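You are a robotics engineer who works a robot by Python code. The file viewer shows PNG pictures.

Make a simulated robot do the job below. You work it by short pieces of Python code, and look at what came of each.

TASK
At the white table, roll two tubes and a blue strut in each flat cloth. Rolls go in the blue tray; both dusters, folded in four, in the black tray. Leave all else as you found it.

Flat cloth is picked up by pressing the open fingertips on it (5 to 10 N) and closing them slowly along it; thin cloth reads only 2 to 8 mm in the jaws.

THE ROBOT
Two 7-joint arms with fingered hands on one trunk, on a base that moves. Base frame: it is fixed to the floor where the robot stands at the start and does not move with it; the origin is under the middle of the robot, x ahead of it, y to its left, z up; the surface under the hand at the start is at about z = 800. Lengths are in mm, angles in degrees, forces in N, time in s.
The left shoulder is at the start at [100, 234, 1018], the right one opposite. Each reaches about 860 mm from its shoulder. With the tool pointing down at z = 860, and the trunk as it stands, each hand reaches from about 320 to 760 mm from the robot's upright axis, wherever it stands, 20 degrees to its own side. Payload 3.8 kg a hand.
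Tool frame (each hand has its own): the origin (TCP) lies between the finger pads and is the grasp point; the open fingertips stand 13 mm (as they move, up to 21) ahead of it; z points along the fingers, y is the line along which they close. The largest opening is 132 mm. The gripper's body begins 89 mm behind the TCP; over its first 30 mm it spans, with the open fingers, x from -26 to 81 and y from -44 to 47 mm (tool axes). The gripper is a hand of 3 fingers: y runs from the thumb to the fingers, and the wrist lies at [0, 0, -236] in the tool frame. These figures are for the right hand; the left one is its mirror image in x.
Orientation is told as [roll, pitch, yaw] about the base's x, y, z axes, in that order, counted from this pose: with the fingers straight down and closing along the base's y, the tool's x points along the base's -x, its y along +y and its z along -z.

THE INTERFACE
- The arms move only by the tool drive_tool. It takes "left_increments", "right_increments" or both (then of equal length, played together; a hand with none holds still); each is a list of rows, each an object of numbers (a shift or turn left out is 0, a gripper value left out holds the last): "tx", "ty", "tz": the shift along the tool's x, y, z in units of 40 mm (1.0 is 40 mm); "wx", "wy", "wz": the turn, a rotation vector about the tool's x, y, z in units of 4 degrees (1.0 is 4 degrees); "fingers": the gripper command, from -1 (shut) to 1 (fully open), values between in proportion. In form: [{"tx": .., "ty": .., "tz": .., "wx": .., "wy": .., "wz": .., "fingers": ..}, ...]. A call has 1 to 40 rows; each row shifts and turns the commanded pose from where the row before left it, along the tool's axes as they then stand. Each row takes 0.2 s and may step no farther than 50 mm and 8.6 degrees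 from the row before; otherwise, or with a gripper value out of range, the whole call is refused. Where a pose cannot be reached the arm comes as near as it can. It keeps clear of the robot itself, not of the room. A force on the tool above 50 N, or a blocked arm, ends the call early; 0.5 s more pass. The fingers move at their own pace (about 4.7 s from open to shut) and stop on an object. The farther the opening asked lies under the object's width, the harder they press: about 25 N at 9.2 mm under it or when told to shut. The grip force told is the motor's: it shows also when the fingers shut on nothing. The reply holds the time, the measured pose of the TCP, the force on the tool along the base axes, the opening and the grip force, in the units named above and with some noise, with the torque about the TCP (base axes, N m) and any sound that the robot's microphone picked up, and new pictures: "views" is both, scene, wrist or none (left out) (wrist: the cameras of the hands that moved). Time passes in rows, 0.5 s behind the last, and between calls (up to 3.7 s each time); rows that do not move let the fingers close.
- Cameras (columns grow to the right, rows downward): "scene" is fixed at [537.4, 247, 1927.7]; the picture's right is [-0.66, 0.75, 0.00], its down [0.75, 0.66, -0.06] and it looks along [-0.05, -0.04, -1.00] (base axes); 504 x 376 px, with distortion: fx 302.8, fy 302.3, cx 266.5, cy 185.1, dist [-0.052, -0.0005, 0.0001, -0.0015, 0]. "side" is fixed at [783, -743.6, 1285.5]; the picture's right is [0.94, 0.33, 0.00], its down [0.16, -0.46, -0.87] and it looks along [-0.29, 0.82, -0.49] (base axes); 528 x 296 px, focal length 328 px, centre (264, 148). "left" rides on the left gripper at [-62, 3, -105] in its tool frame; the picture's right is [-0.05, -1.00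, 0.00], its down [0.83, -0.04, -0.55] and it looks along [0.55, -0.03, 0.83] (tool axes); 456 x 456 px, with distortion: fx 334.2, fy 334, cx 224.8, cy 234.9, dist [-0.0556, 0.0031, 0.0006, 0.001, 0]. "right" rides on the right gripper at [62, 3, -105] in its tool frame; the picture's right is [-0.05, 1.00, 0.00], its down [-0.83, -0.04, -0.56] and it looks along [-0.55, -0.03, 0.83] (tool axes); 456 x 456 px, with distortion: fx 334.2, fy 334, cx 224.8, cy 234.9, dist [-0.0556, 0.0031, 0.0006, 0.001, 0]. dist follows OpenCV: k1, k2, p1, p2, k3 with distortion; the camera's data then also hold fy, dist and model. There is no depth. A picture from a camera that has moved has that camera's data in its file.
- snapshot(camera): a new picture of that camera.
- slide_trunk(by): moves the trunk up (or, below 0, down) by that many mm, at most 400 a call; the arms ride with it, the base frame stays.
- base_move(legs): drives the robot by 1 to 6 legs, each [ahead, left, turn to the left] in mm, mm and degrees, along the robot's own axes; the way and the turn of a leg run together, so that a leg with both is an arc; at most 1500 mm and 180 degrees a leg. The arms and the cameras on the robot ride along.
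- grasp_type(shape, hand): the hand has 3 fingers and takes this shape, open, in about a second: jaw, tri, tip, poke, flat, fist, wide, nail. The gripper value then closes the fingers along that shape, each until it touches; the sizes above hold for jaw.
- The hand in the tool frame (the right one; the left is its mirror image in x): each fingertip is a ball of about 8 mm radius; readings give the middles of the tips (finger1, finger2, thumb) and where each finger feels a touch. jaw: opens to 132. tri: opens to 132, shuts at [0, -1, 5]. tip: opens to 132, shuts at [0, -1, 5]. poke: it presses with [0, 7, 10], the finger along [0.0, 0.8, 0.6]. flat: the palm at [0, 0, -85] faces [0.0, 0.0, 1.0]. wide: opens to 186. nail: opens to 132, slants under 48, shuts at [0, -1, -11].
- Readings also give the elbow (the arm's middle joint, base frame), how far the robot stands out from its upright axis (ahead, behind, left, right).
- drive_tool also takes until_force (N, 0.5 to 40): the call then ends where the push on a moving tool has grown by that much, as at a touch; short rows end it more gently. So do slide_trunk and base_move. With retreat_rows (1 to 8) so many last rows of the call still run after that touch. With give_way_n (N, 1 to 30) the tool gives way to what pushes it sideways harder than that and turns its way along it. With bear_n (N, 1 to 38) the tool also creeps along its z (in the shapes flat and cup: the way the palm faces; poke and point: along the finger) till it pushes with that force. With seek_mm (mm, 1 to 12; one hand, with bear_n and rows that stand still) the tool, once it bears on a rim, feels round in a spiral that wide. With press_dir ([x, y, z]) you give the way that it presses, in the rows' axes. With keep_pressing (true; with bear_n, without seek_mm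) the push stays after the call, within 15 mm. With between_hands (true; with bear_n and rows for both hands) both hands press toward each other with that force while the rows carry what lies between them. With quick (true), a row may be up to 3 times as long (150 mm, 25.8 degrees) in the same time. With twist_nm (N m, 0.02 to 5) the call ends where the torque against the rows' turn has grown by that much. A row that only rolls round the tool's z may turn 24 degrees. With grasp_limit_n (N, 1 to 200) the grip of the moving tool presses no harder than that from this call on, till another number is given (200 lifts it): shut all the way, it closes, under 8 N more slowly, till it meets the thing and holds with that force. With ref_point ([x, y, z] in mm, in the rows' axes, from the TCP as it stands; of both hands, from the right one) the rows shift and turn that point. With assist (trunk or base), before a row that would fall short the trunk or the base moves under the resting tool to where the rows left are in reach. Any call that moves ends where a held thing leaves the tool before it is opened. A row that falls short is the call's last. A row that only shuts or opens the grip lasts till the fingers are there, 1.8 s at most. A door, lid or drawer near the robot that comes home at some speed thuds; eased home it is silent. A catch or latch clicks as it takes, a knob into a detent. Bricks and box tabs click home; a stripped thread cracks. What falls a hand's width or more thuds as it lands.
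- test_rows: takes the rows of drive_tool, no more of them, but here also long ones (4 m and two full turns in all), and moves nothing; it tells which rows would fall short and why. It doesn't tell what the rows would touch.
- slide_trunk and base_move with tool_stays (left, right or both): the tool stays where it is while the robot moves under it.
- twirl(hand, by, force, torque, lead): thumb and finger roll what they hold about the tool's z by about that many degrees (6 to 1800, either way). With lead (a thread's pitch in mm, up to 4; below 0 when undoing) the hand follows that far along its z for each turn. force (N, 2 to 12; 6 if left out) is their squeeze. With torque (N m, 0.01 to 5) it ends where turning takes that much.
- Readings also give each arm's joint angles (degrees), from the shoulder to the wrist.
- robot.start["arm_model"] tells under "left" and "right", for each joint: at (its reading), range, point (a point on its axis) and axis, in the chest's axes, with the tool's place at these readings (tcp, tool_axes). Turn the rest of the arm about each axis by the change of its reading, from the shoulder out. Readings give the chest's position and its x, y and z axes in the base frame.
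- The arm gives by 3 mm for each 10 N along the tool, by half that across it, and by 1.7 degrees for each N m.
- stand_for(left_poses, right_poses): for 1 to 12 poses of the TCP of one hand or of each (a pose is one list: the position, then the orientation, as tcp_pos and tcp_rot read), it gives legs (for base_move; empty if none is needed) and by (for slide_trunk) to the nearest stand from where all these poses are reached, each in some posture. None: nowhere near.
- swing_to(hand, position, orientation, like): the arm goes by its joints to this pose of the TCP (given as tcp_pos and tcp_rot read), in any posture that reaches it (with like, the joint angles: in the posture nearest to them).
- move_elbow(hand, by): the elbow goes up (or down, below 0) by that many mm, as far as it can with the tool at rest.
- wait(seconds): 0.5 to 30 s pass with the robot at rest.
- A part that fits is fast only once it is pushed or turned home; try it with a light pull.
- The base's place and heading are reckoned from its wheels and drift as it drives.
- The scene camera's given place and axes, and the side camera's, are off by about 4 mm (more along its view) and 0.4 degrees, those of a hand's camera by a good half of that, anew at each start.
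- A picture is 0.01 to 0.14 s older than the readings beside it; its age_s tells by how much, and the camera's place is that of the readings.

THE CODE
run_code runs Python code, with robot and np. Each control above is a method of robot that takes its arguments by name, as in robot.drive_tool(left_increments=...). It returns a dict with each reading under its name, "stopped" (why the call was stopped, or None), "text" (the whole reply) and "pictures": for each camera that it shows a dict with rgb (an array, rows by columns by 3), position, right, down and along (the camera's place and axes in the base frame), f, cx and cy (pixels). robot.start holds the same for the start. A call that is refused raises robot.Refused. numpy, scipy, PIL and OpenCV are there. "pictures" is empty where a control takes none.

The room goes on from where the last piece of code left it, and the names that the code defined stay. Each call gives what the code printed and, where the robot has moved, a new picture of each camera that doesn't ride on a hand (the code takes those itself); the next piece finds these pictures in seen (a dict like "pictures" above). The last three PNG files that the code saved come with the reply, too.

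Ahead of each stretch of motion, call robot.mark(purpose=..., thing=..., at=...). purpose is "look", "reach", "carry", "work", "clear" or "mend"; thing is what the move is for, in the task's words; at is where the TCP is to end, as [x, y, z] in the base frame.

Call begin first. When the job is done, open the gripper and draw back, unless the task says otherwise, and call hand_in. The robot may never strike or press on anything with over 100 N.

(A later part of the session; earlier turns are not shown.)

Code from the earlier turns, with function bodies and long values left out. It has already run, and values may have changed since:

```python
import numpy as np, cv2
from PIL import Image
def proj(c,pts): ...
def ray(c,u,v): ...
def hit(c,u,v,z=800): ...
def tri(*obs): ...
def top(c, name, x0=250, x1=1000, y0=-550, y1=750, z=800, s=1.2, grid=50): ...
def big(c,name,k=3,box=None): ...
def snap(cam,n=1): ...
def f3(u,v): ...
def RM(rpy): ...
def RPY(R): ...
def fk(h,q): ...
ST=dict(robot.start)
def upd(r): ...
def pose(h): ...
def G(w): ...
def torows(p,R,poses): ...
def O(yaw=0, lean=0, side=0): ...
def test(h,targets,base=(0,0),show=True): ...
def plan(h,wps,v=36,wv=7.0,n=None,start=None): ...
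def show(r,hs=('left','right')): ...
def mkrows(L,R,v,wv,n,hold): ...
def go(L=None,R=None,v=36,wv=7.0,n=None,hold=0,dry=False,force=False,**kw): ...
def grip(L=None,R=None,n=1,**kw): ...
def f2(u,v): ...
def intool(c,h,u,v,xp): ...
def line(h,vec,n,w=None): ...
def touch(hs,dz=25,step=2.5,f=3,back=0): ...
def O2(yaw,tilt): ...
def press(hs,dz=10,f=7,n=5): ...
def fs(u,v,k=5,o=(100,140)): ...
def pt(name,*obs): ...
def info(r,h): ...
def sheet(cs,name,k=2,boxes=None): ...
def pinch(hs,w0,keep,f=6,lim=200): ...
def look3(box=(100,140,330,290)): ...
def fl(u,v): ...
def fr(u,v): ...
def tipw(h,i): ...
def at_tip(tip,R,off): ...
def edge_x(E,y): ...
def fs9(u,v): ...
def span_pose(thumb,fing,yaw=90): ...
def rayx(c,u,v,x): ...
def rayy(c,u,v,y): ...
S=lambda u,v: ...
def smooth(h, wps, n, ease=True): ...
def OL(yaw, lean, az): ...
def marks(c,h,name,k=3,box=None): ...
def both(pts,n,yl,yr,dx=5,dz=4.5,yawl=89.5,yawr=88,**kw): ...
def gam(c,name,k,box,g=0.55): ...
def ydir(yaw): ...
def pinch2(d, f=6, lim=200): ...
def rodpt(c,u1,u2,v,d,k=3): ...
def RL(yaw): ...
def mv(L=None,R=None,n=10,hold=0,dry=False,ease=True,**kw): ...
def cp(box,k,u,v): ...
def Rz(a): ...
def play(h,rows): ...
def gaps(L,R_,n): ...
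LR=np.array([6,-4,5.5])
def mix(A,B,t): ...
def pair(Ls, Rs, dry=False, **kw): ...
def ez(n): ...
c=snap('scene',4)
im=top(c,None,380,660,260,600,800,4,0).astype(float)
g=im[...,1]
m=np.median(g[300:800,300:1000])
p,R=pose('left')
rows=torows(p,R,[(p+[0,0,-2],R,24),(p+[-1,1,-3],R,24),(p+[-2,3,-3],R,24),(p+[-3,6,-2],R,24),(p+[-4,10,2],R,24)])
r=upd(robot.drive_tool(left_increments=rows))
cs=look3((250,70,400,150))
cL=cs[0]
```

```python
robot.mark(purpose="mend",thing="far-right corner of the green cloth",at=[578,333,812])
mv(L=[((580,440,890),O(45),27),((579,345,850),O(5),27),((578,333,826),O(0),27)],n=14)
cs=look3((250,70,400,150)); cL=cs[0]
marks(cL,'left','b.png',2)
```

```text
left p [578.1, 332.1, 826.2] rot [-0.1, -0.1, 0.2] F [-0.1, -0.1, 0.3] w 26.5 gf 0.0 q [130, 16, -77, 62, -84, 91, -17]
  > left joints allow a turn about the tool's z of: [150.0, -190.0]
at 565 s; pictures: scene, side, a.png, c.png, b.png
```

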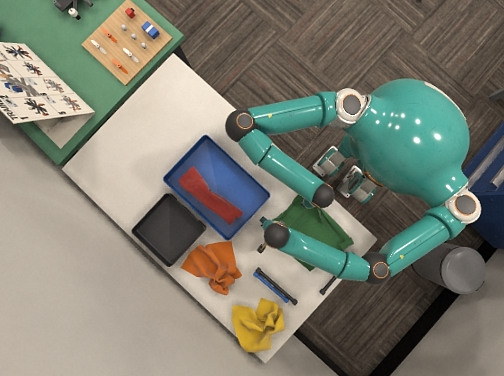

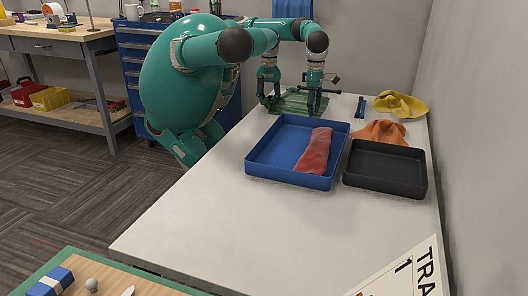

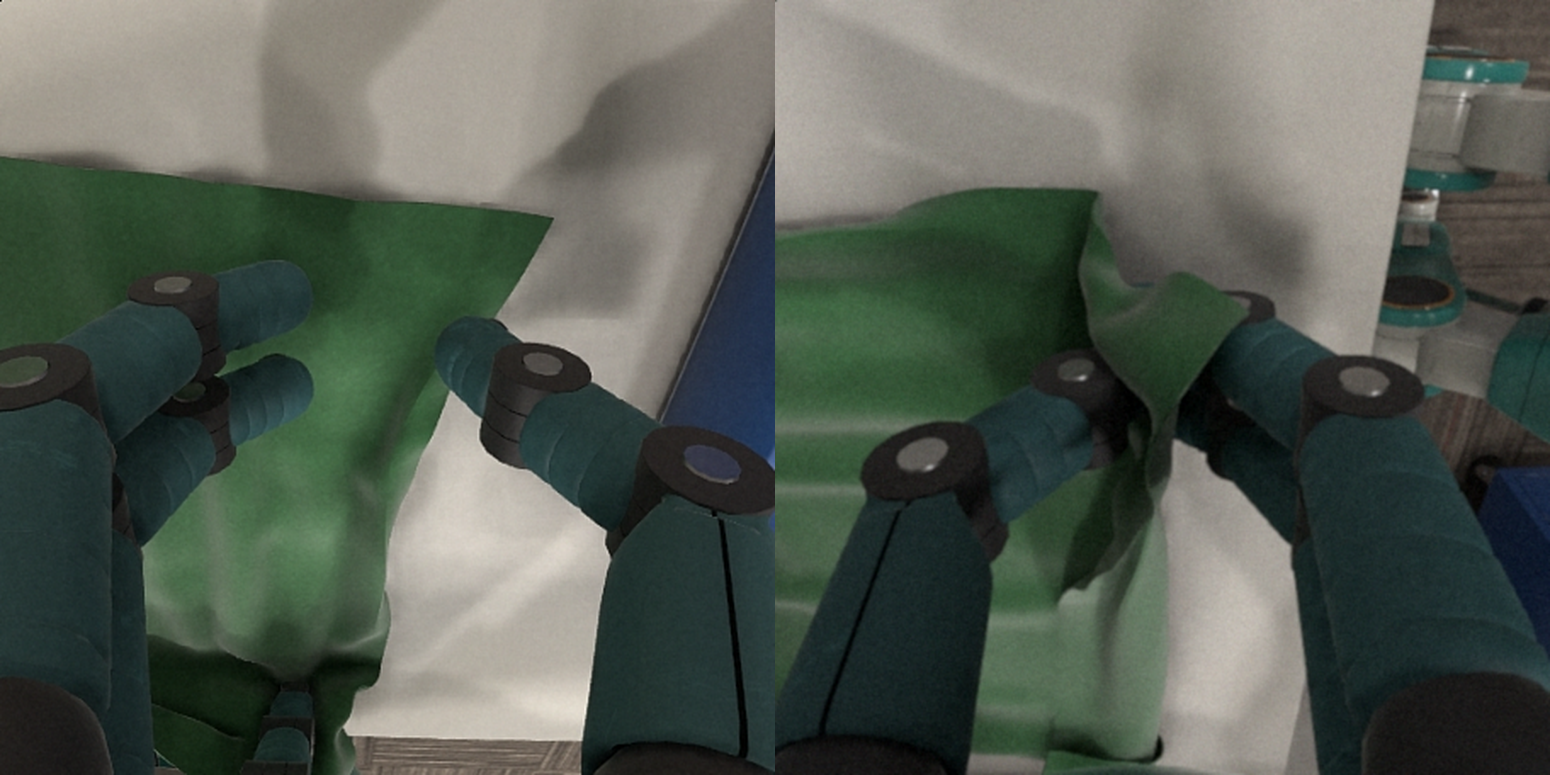

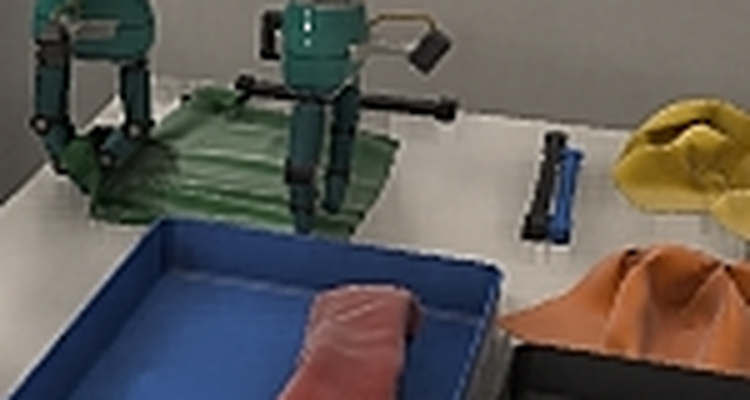

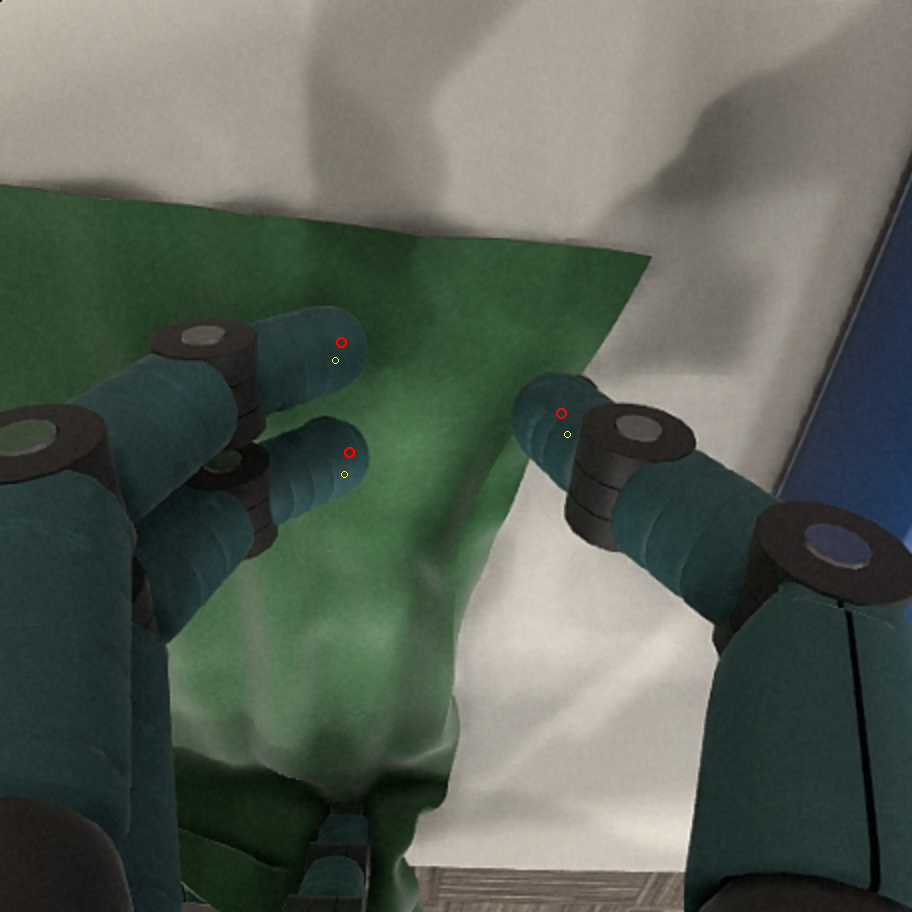

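```python
for uv in [(553,218),(497,316),(447,400),(388,535),(360,201),(180,178)]: print(uv,hit(cL,*fl(*uv),799).round(1))
print([np.round(tipw('left',i),1) for i in range(3)])
```

```text
(553, 218) [605.5 294.1 799. ]
(497, 316) [580.1 303.1 799. ]
(447, 400) [553.9 312.8 799. ]
(388, 535) [499.4 326.1 799. ]
(360, 201) [606.9 338.8 799. ]
(180, 178) [610.2 379.1 799. ]
[array([589.9, 353.3, 820.4]), array([565.8, 352.4, 821. ]), array([578. , 310.2, 822.4])]
at 565 s; pictures: none, as the robot has not moved
```

```python
mv(L=[((587,326.5,816),O(0))],n=3)
press(['left'],dz=4,f=6,n=4)
pinch(['left'],26.5,+1)
cs=look3((250,70,400,150))
```

```text
left p [587.2, 326.7, 816.1] rot [0.0, 0.0, -0.3] F [0.3, 0.0, 0.3] w 26.5 gf 0.0 q [129, 14, -78, 57, -84, 91, -20]
  > left joints allow a turn about the tool's z of: [150.0, -190.0]
left p [587.1, 326.4, 810.7] rot [0.0, -0.1, -0.3] F [-0.1, 0.6, 6.9] w 27.7 gf 0.1 q [129, 14, -78, 57, -85, 90, -20]
  > left joints allow a turn about the tool's z of: [150.0, -190.0]
None
left p [586.2, 337.9, 811.8] rot [-0.1, -0.1, -0.4] F [-2.4, -0.5, 9.5] w 0.0 gf 24.7 q [128, 16, -78, 61, -84, 90, -19]
  > left joints allow a turn about the tool's z of: [150.0, -190.0]
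   tips [[-12.0, 3.2, 4.7], [11.9, 0.0, 4.5], [-0.4, 0.3, 0.6]] touch None t 569.4
at 570 s; pictures: scene, side, a.png, c.png
```

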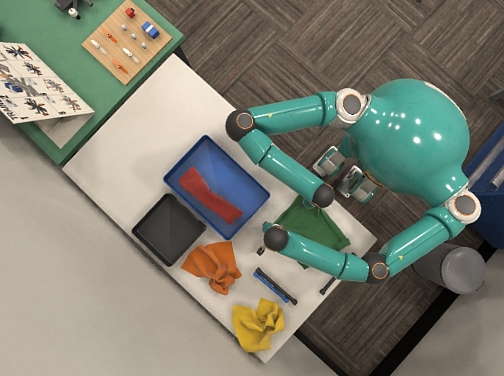

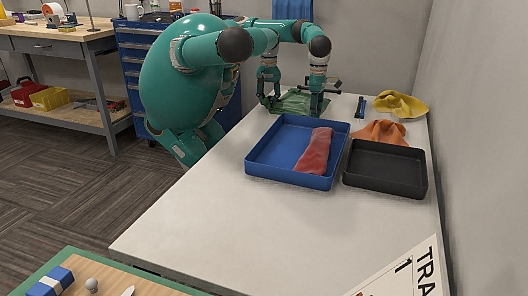

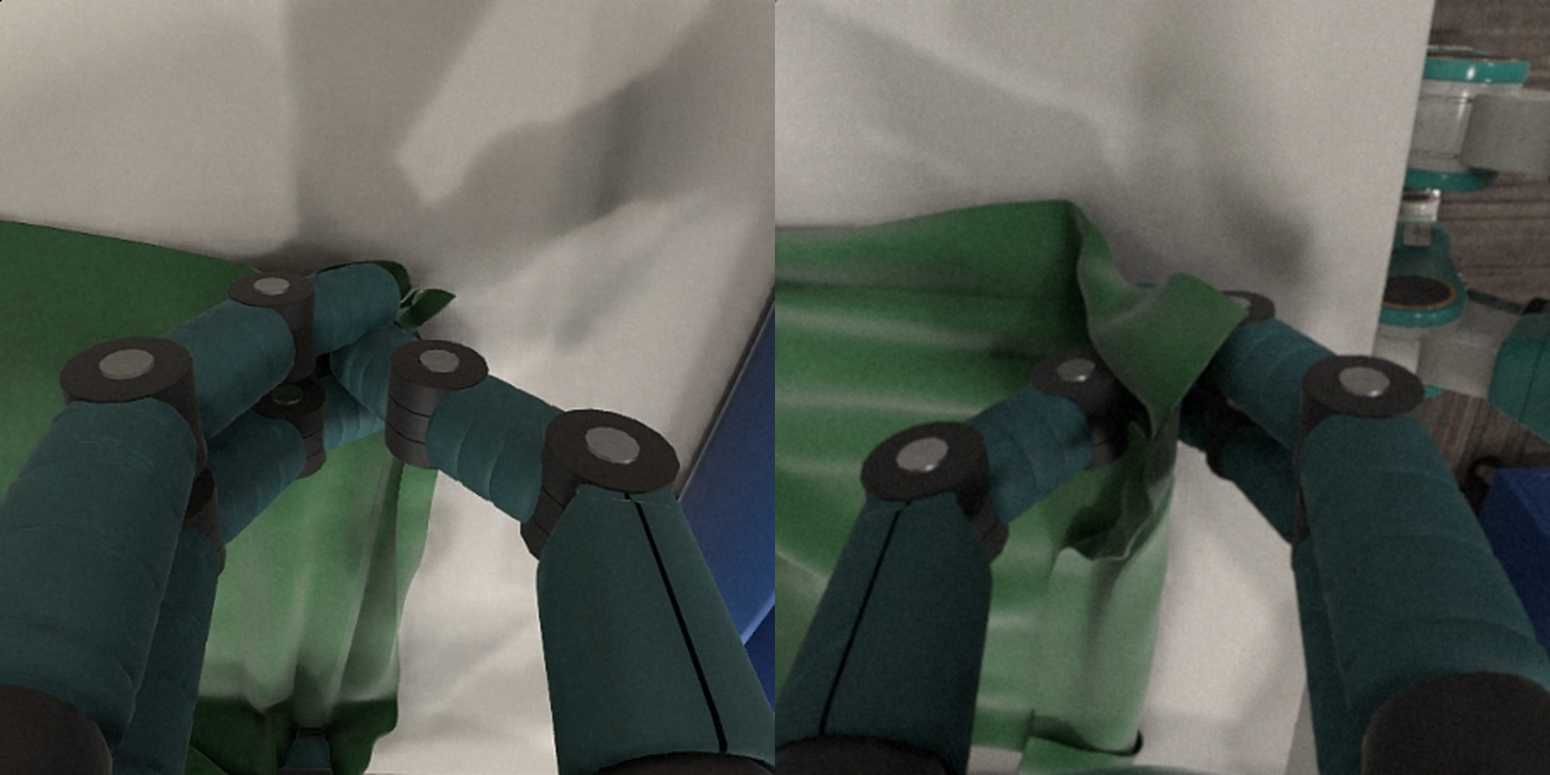

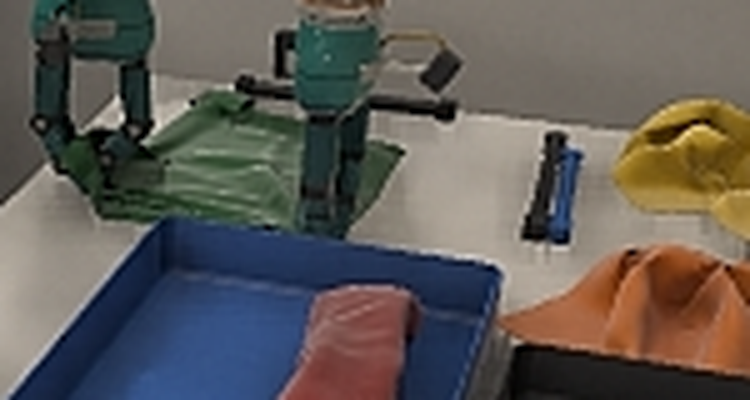

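```python
mv(L=[((586,338,822),O(0)),((596,340,834),O(0))],R=[((424,354,828),O(90,6))],n=5)
info(ST,'left')
cs=look3((250,70,400,150))
```

```text
left p [597.2, 340.9, 829.8] rot [0.1, 0.2, 0.4] F [-0.3, 0.1, 0.2] w 0.0 gf 24.9 q [130, 16, -77, 57, -84, 92, -21]
right p [424.5, 354.3, 827.8] rot [-5.7, 0.2, 90.1] F [0.0, 0.2, -0.5] w 0.0 gf 25.2 q [129, 68, -82, 139, 97, -82, -81]
  > left joints allow a turn about the tool's z of: [150.0, -190.0]
  > right joints allow a turn about the tool's z of: [250.0, -90.0]
   tips [[-11.9, -2.1, 3.6], [11.9, -1.9, 2.7], [-1.0, 3.3, 0.8]] touch [None, None, [-4.1, -26.3, 14.1]] t 571.5
at 572 s; pictures: scene, side, a.png, c.png
```

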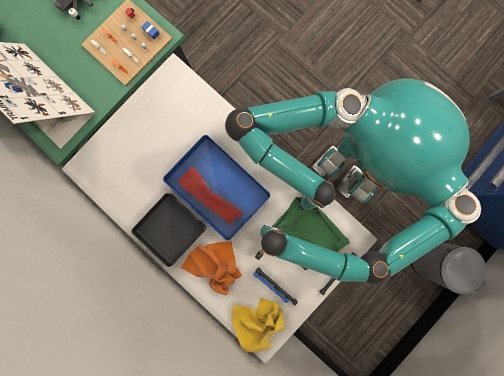

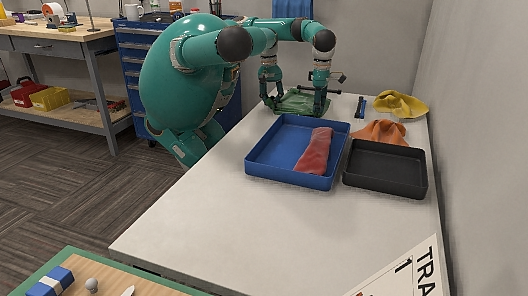

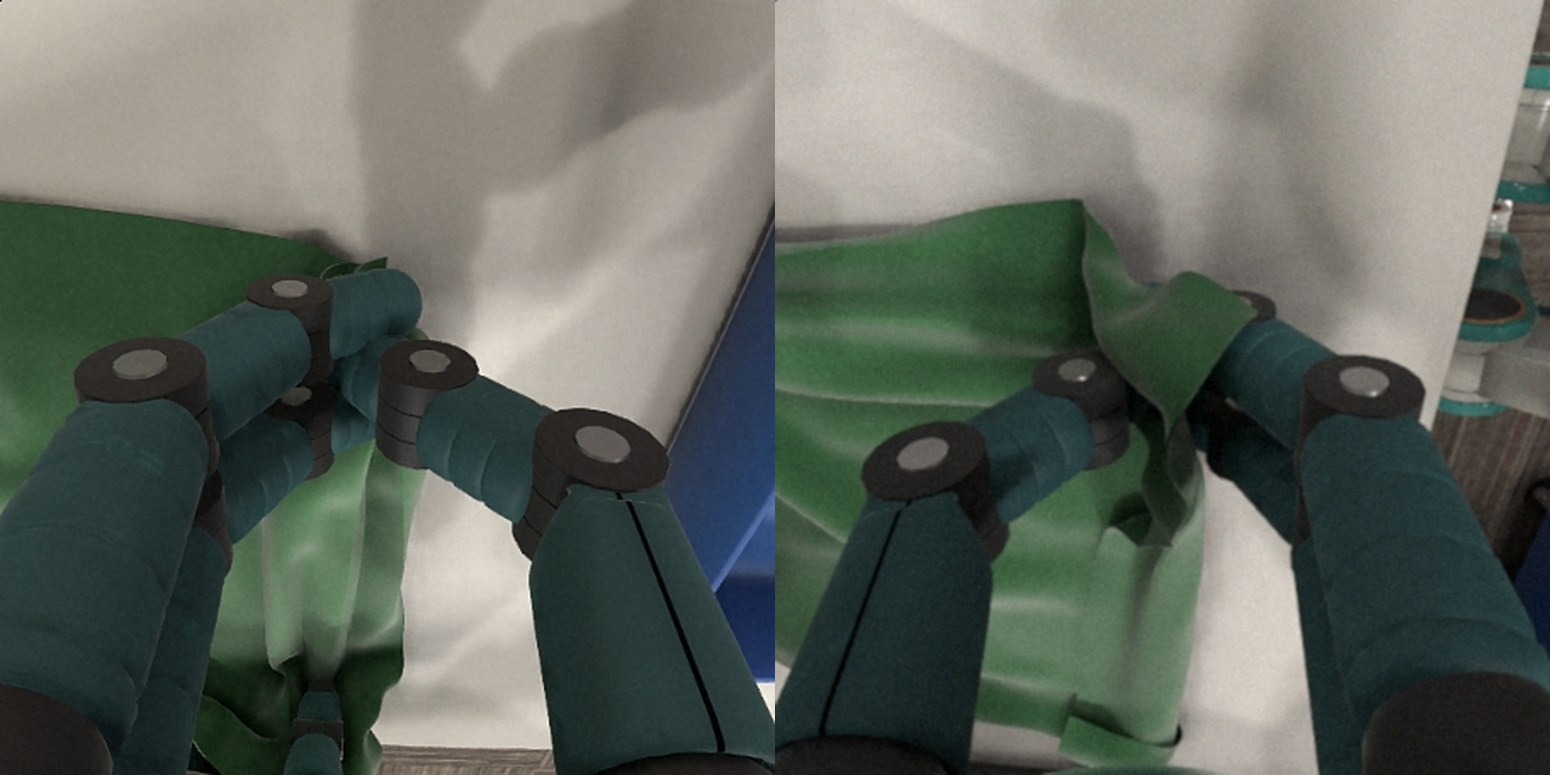

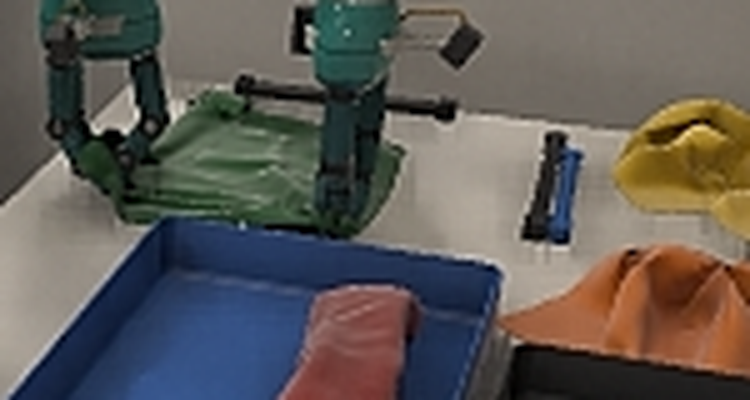

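```python
mv(L=[((590,334,834),O(0),33)],n=6)
cs=look3((250,70,400,150)); cL=cs[0]
marks(cL,'left','b.png',3,(100,90,380,330))
```

```text
left p [589.6, 334.6, 834.1] rot [0.2, 0.2, -0.2] F [0.1, 0.0, 0.0] w 32.1 gf 0.0 q [130, 15, -77, 58, -83, 92, -20]
  > left joints allow a turn about the tool's z of: [150.0, -190.0]
at 573 s; pictures: scene, side, a.png, c.png, b.png
```

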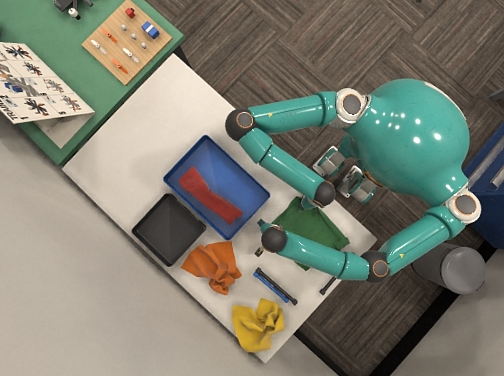

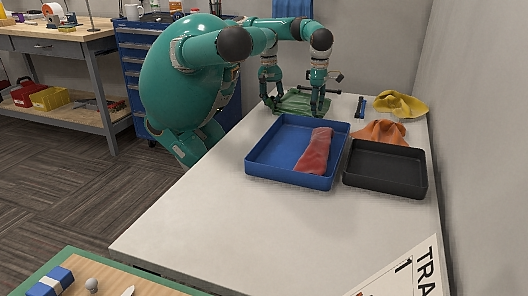

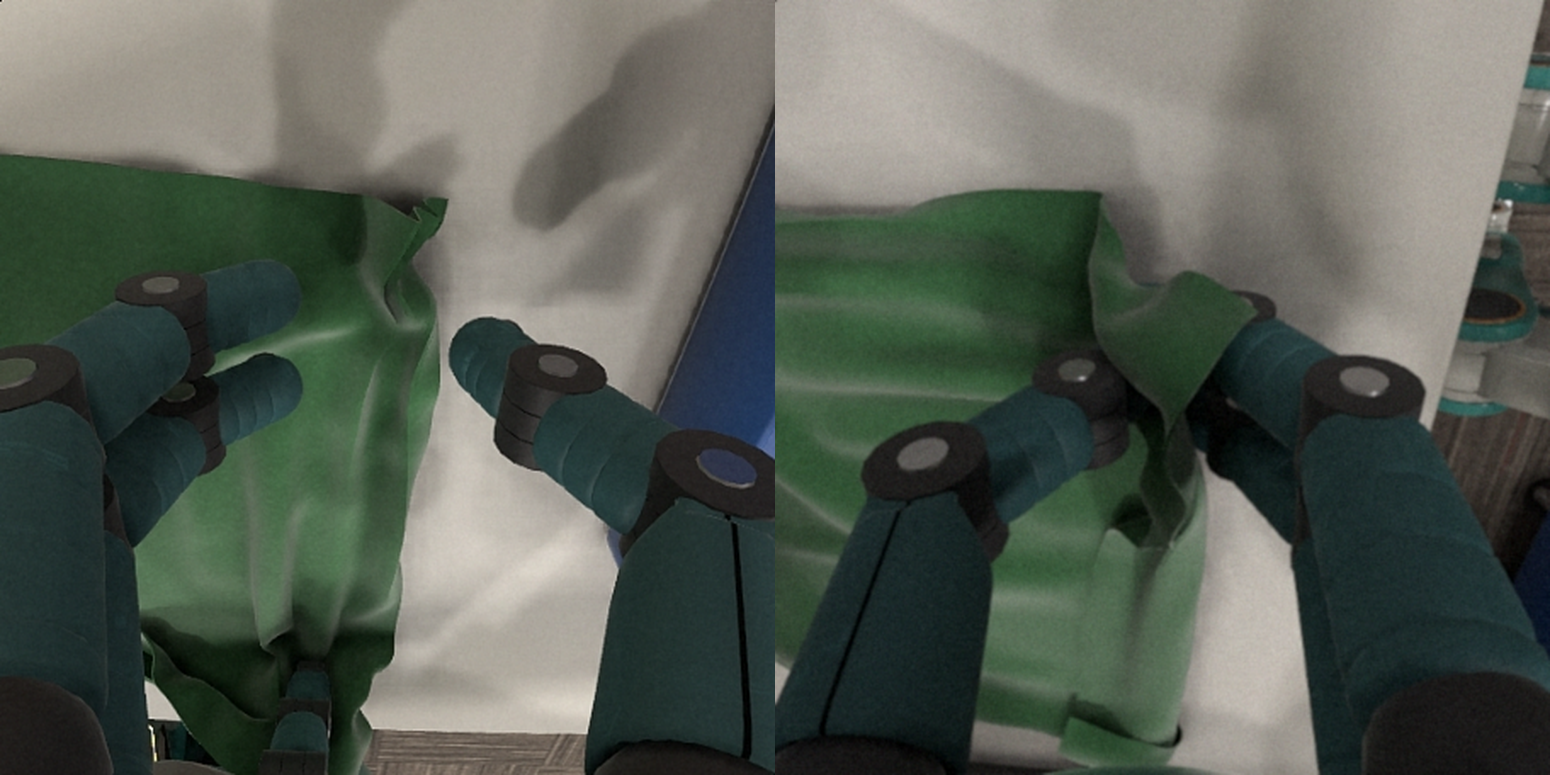

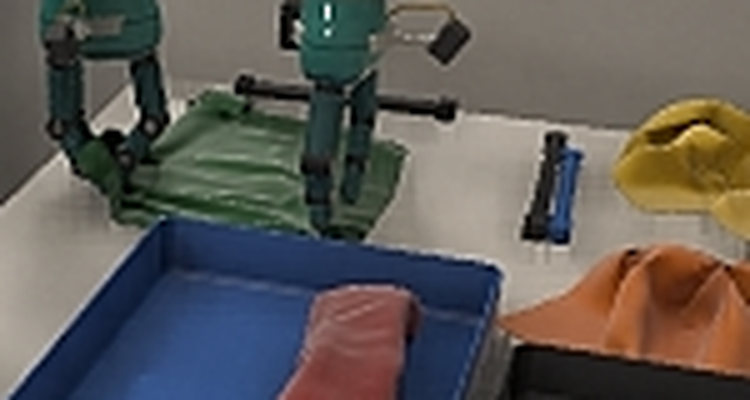

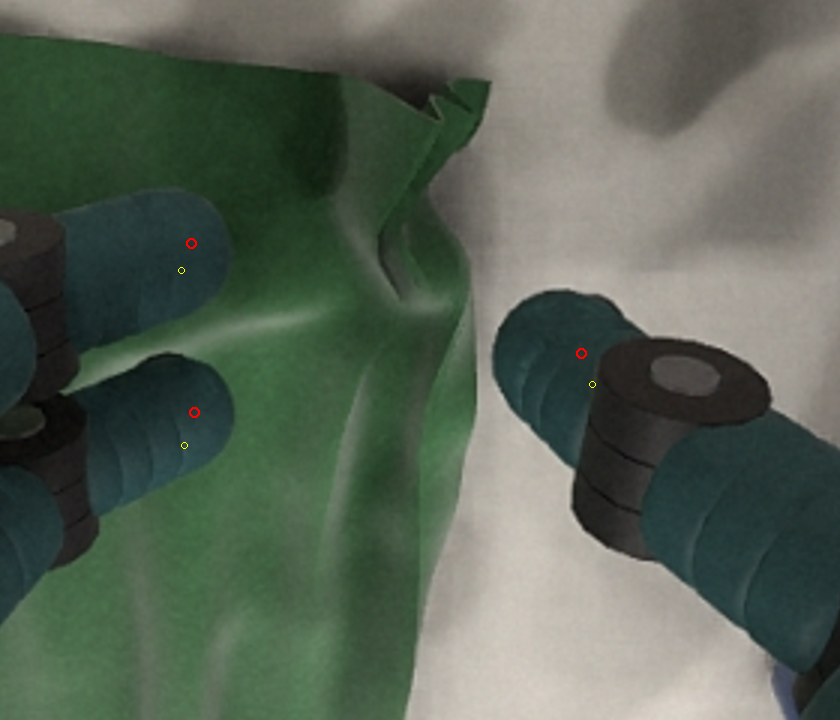

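```python
for uv in [(447,199),(437,305),(439,380),(410,480),(362,195)]: print(uv,hit(cL,*fl(*uv),800).round(1))
print([np.round(tipw('left',i),1) for i in range(3)])
```

```text
(447, 199) [618.1 320.7 800. ]
(437, 305) [590.6 320.4 800. ]
(439, 380) [567.5 317.5 800. ]
(410, 480) [529.1 323.  800. ]
(362, 195) [618.1 340.9 800. ]
[array([602. , 358.3, 829.1]), array([577.3, 359.2, 829.7]), array([589.3, 307.5, 830.1])]
at 573 s; pictures: none, as the robot has not moved
```

```python
mv(L=[((593,349,826),O(0)),((594,351,816),O(0))],n=4)
press(['left'],dz=4,f=6,n=4)
pinch(['left'],32,+1)
cs=look3((250,70,400,150))
```

```text
left p [594.4, 350.0, 816.1] rot [-0.2, -0.2, -0.2] F [-0.1, 0.0, 0.4] w 32.3 gf 0.1 q [128, 18, -78, 62, -84, 90, -19]
  > left joints allow a turn about the tool's z of: [150.0, -190.0]
left p [594.1, 350.0, 810.6] rot [-0.2, -0.2, -0.2] F [0.2, 0.1, 7.2] w 32.8 gf 0.0 q [128, 18, -78, 62, -85, 90, -20]
  > left joints allow a turn about the tool's z of: [150.0, -190.0]
None
left p [593.5, 364.7, 811.2] rot [-0.3, -0.3, 0.2] F [-0.3, -0.4, 5.1] w 0.0 gf 24.4 q [127, 21, -78, 66, -85, 90, -18]
  > left joints allow a turn about the tool's z of: [150.0, -190.0]
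   tips [[-12.5, 3.7, 5.3], [11.6, 3.0, 5.3], [0.6, -6.7, 4.1]] touch None t 578.2
at 578 s; pictures: scene, side, a.png, c.png
```

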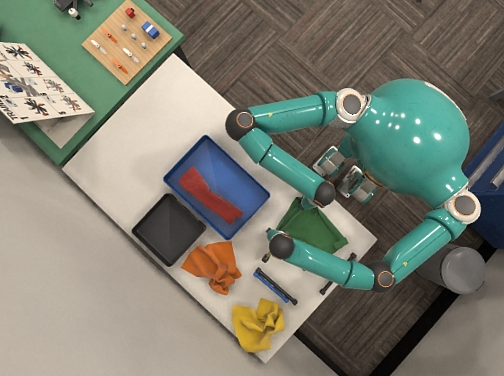

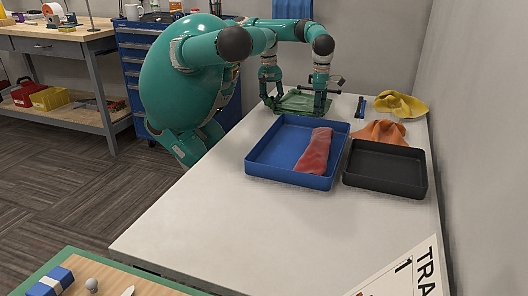

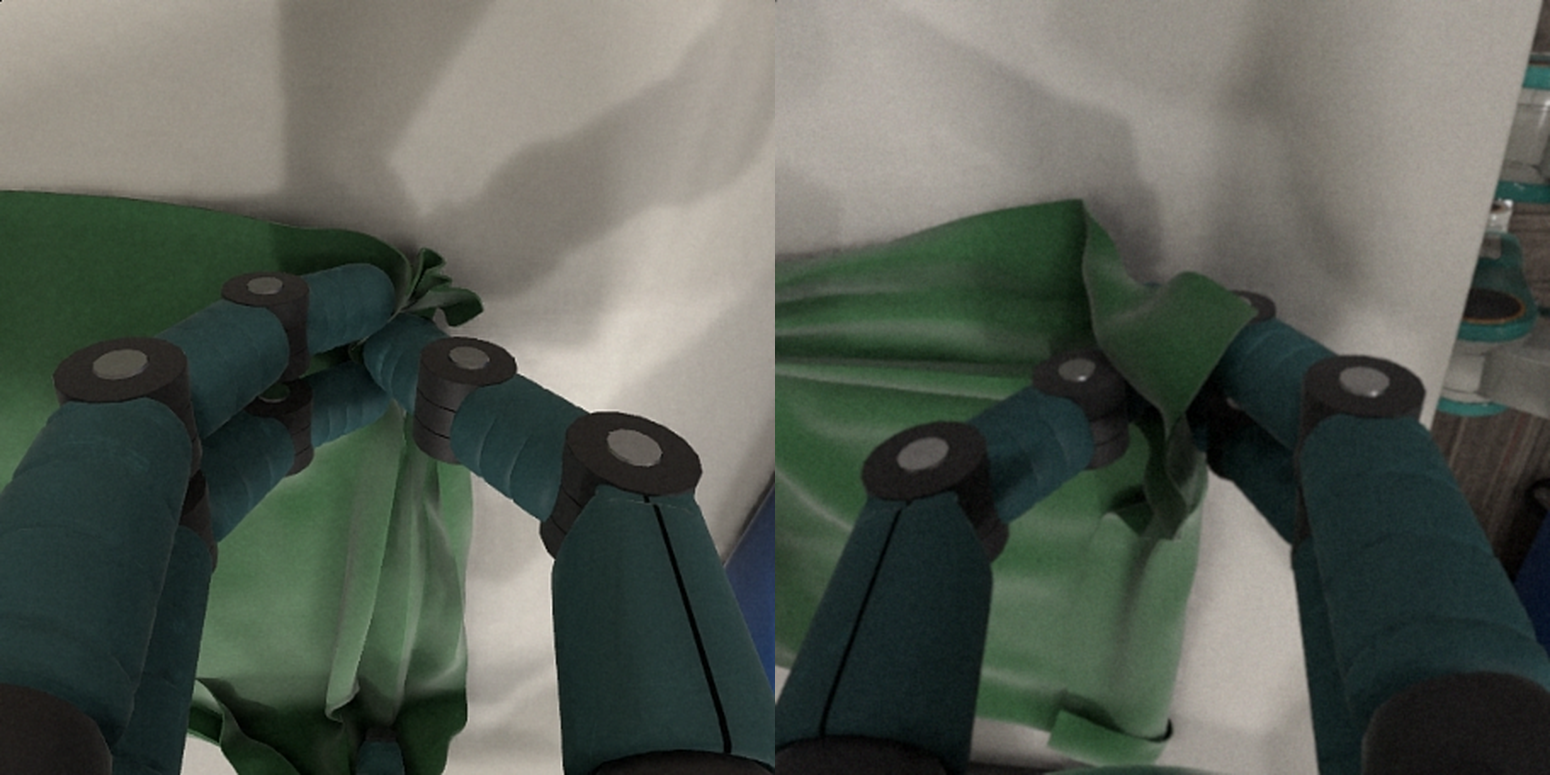

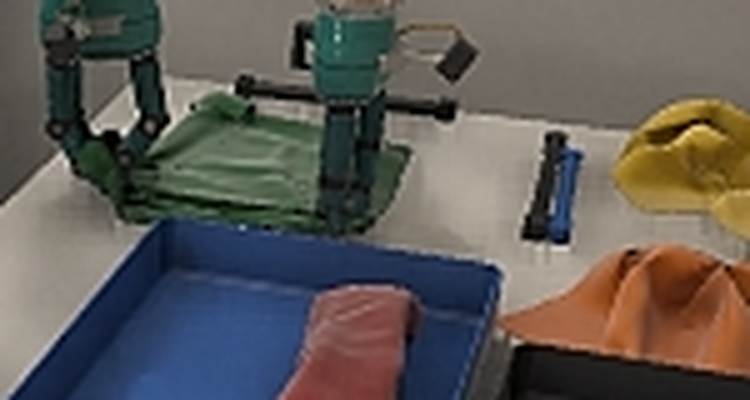

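```python
print([ (j['range']) for j in robot.start['arm_model']['right']['joints']] if 'joints' in robot.start['arm_model']['right'] else robot.start['arm_model']['right'])
from scipy.interpolate import PchipInterpolator as PI
def plan2(keys,n,ease=True):
    # keys: rows (t, mx,my,mz, heading of right->left, gap, yawL,leanL,sideL, yawR,leanR,sideR)
    K=np.array(keys,float); f=PI(K[:,0],K[:,1:]); T=ez(n) if ease else np.arange(1,n+1)/n
    Ls=[];Rs=[]
    for t in T*K[-1,0]:
        mx,my,mz,hd,g,yl,ll,sl,yr,lr,sr=f(t); d=np.array([np.cos(np.radians(hd)),np.sin(np.radians(hd)),0])*g/2; m=np.array([mx,my,mz])
        Ls.append((m+d,O(yl,ll,sl),None)); Rs.append((m-d+LR,O(yr,lr,sr),None))
    return Ls,Rs
pl=pose('left')[0]; pr=pose('right')[0]-LR; m=(pl+pr)/2; d=pl-pr; print(m,d)
keys=[(0,*m,np.degrees(np.arctan2(d[1],d[0])),np.linalg.norm(d[:2]),0,0,0,90,6,0),
      (1,520,385,890,4,174,3,8,0,92,10,0),
      (2,535,425,990,20,176,20,20,0,103,22,0),
      (3,520,455,1080,55,178,55,32,0,123,32,0),
      (4,480,462,1115,90,180,90,38,-5,140,38,5)]
Ls,Rs=plan2(keys,26); pair(Ls,Rs,dry=True)
```

```text
{'at': [134.64, 51.62, -64.93, 117.67, 114.66, -97.86, 9.47], 'range': [[-66.0, 170.0], [-23.0, 147.0], [-147.0, 147.0], [2.0, 144.0], [-164.0, 164.0], [-115.0, 115.0], [-172.0, 172.0]], 'point': [[20.0, -173.9, 0.0], [34.5, -232.7, 33.2], [91.3, -268.3, 102.9], [225.7, -324.7, 277.7], [221.7, -228.9, 305.0], [178.5, -31.2, 310.9], [207.5, -31.2, 264.2]], 'axis': [[0.0, -0.9553, 0.2955], [0.7026, -0.2103, -0.6798], [0.587, -0.3688, 0.7207], [-0.8069, -0.1932, 0.5582], [-0.2135, 0.9765, 0.0293], [0.8372, 0.1675, 0.5206], [0.5279, 0.0009, -0.8493]], 'slides': [False, False, False, False, False, False, False], 'tcp': [303.2, -31.0, 110.2], 'tool_axes': [[-0.8493, -0.003, -0.5279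], [-0.0031, 1.0, -0.0008], [0.5279, 0.0009, -0.8493]]}
[505.8 361.5 816.8] [175.4   6.4 -11.2]
[(np.float64(26.0), np.float64(7.5)), (np.float64(20.4), np.float64(4.5))] every row is in reach
at 578 s; pictures: scene, side
```

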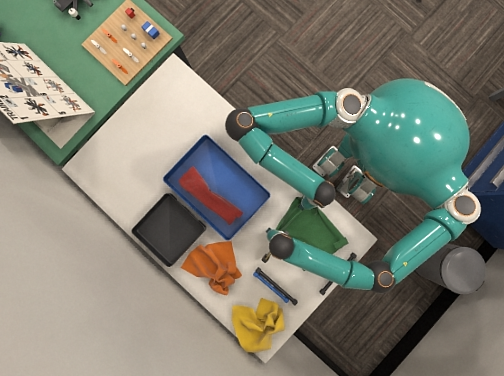

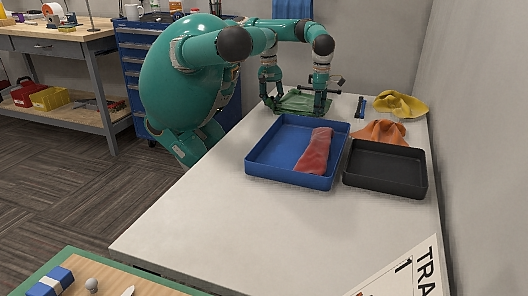

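```python
robot.mark(purpose="mend",thing="green cloth, hung by its short edge",at=[480,552,1115])
pair(Ls,Rs)
info(ST,'left'); info(ST,'right')
cs=look3((240,0,400,130))
gam(snap('scene',2),'b.png',8,(250,180,390,320),0.7)
```

```text
left p [481.1, 551.6, 1112.7] rot [-37.8, 4.7, 89.8] F [0.1, -2.2, -0.2] w 0.0 gf 25.1 q [154, 66, -62, 122, -79, 102, 93]
right p [484.9, 368.3, 1120.1] rot [-30.4, 24.2, 131.6] F [0.4, 2.5, 0.2] w 0.0 gf 24.5 q [155, 70, -62, 122, 102, -102, -139]
  > left joints allow a turn about the tool's z of: [260.0, -80.0]
  > right joints allow a turn about the tool's z of: [310.0, -30.0]
   tips [[-12.5, 2.6, 5.1], [11.6, 3.0, 5.3], [0.4, -5.2, 3.9]] touch [None, None, [-4.1, -26.3, 14.1]] t 583.9
   tips [[11.9, 0.8, 5.4], [-11.8, 3.8, 6.2], [0.5, -2.1, 3.8]] touch [None, None, [-5.2, -57.8, 13.3]] t 583.9
at 586 s; pictures: scene, side, a.png, c.png, b.png
```

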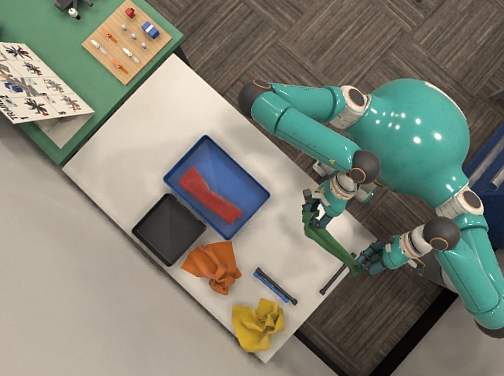

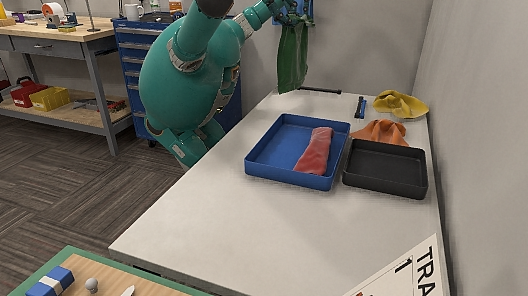

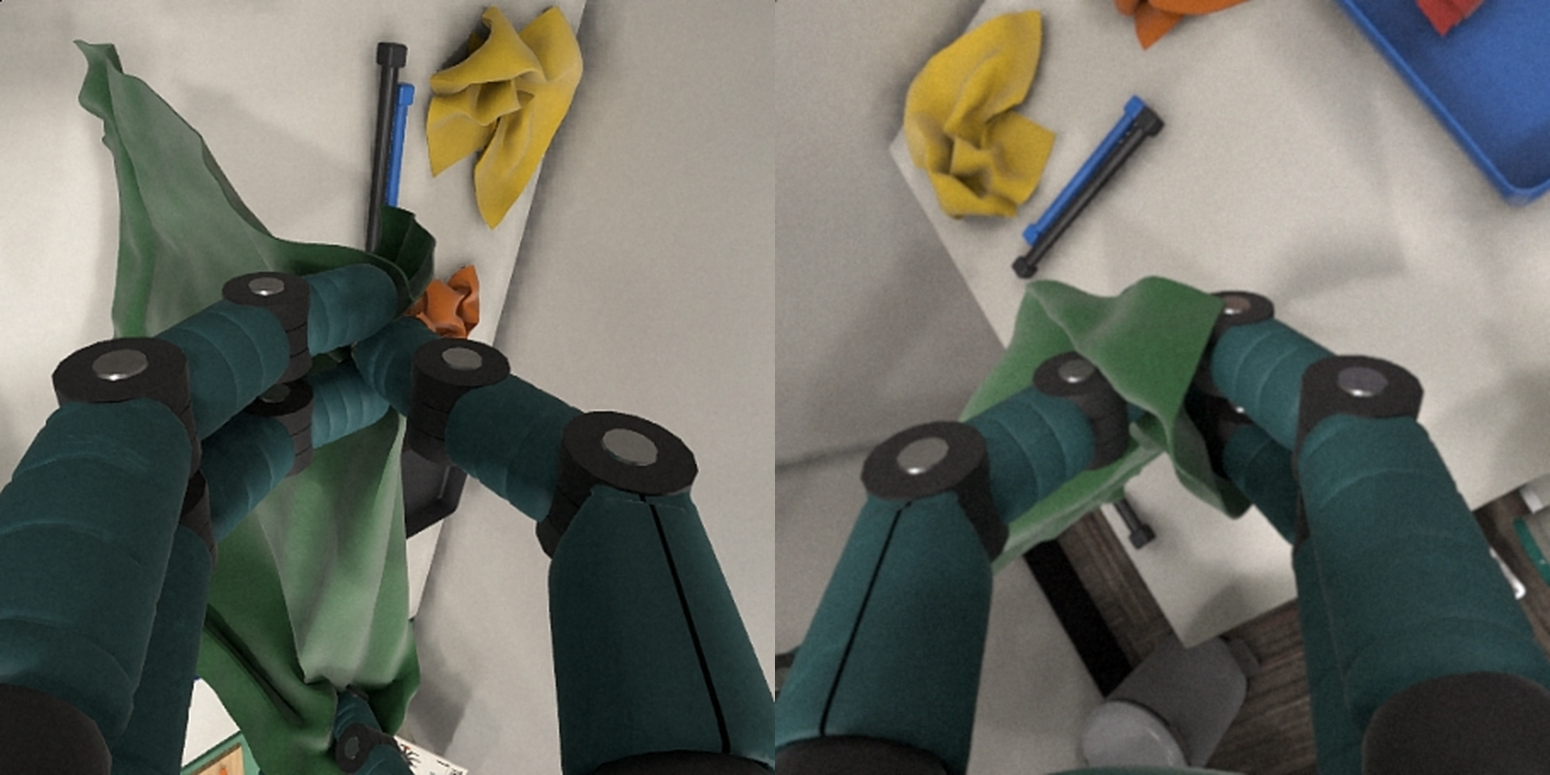

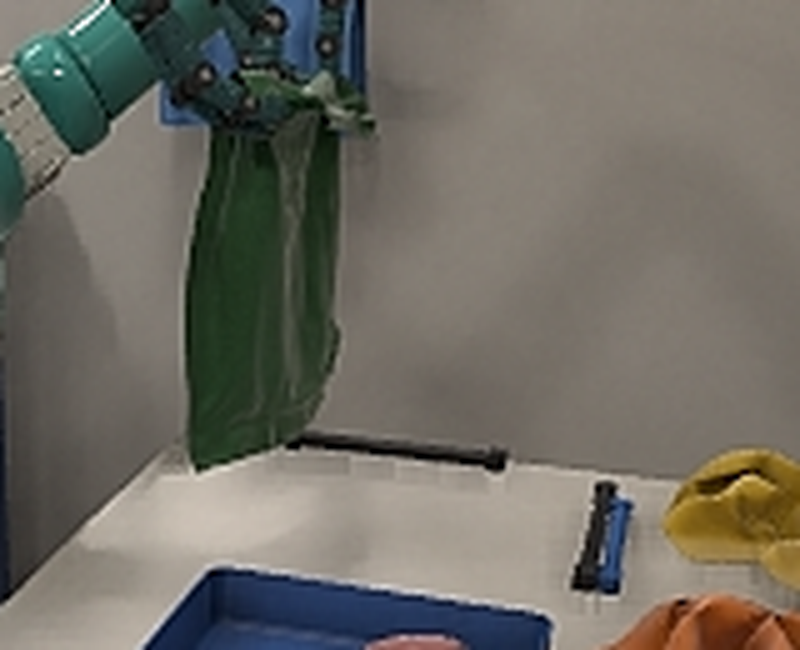

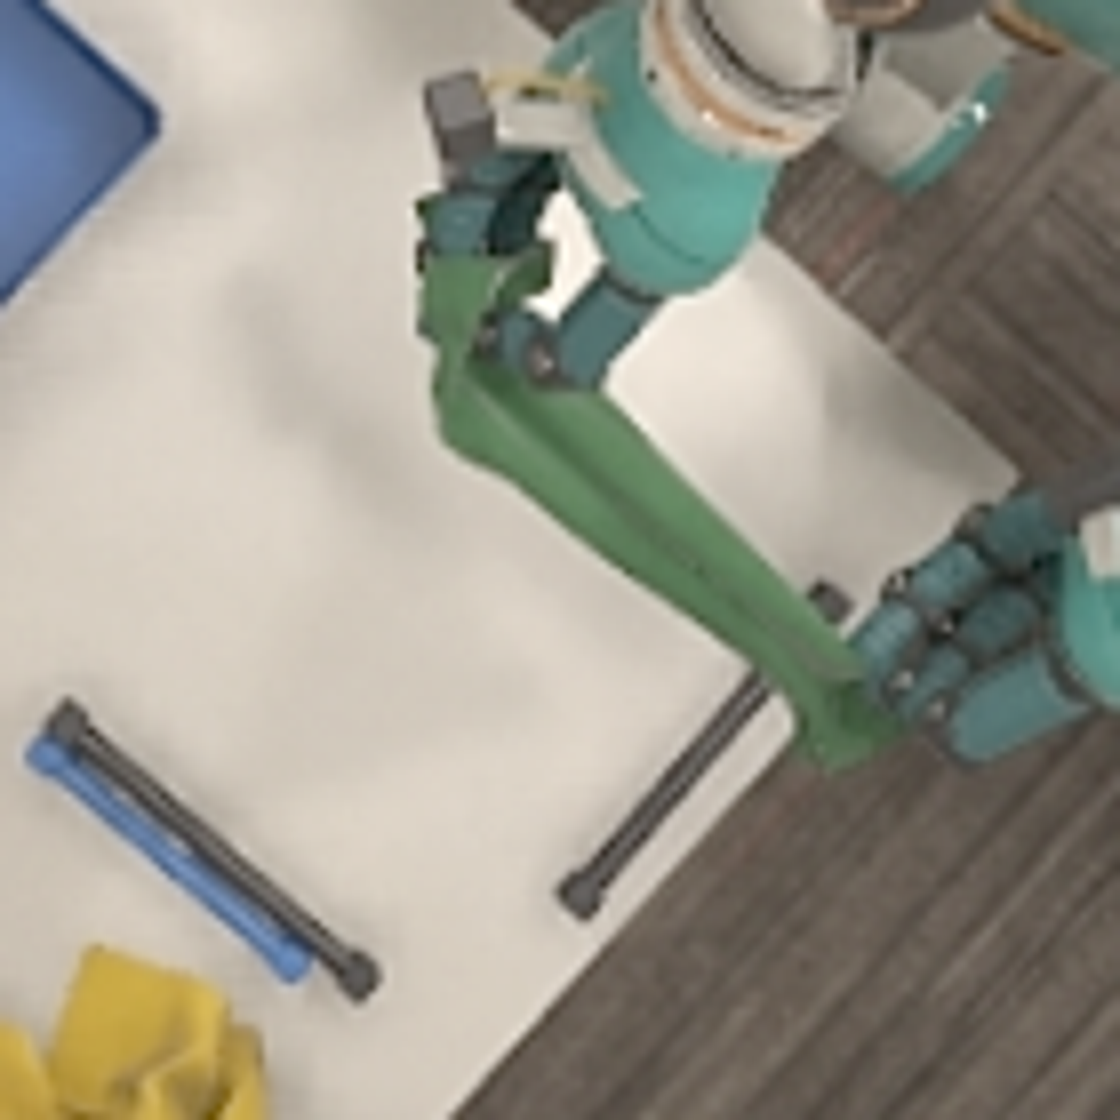

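```python
cS=snap('side',3); cL=cs[0]
for uv in [(200,468),(305,440),(338,340)]:
    for y in (340,370,470,560):
        r=ray(cS,*cp((240,0),5,*uv)); q=cS['position']+r*(y-cS['position'][1])/r[1]; print(uv,(q+[-13,13,0]).round())
for uv in [(78,42),(112,335)]:
    for z in (830,860,890): print(uv,hit(cL,*fl(*uv),z).round())
gam(cS,'c.png',12,(265,0,330,100),0.55); gam(cL,'a.png',5,(20,10,260,220),0.6)
```

```text
(200, 468) [447. 353. 879.]
(200, 468) [438. 383. 867.]
(200, 468) [409. 483. 830.]
(200, 468) [382. 573. 796.]
(305, 440) [523. 353. 908.]
(305, 440) [517. 383. 898.]
(305, 440) [494. 483. 863.]
(305, 440) [473. 573. 832.]
(338, 340) [542. 353. 981.]
(338, 340) [536. 383. 972.]
(338, 340) [515. 483. 944.]
(338, 340) [496. 573. 919.]
(78, 42) [497. 580. 830.]
(78, 42) [490. 584. 860.]
(78, 42) [483. 587. 890.]
(112, 335) [485. 408. 830.]
(112, 335) [479. 425. 860.]
(112, 335) [473. 443. 890.]
at 591 s; pictures: c.png, a.png
```

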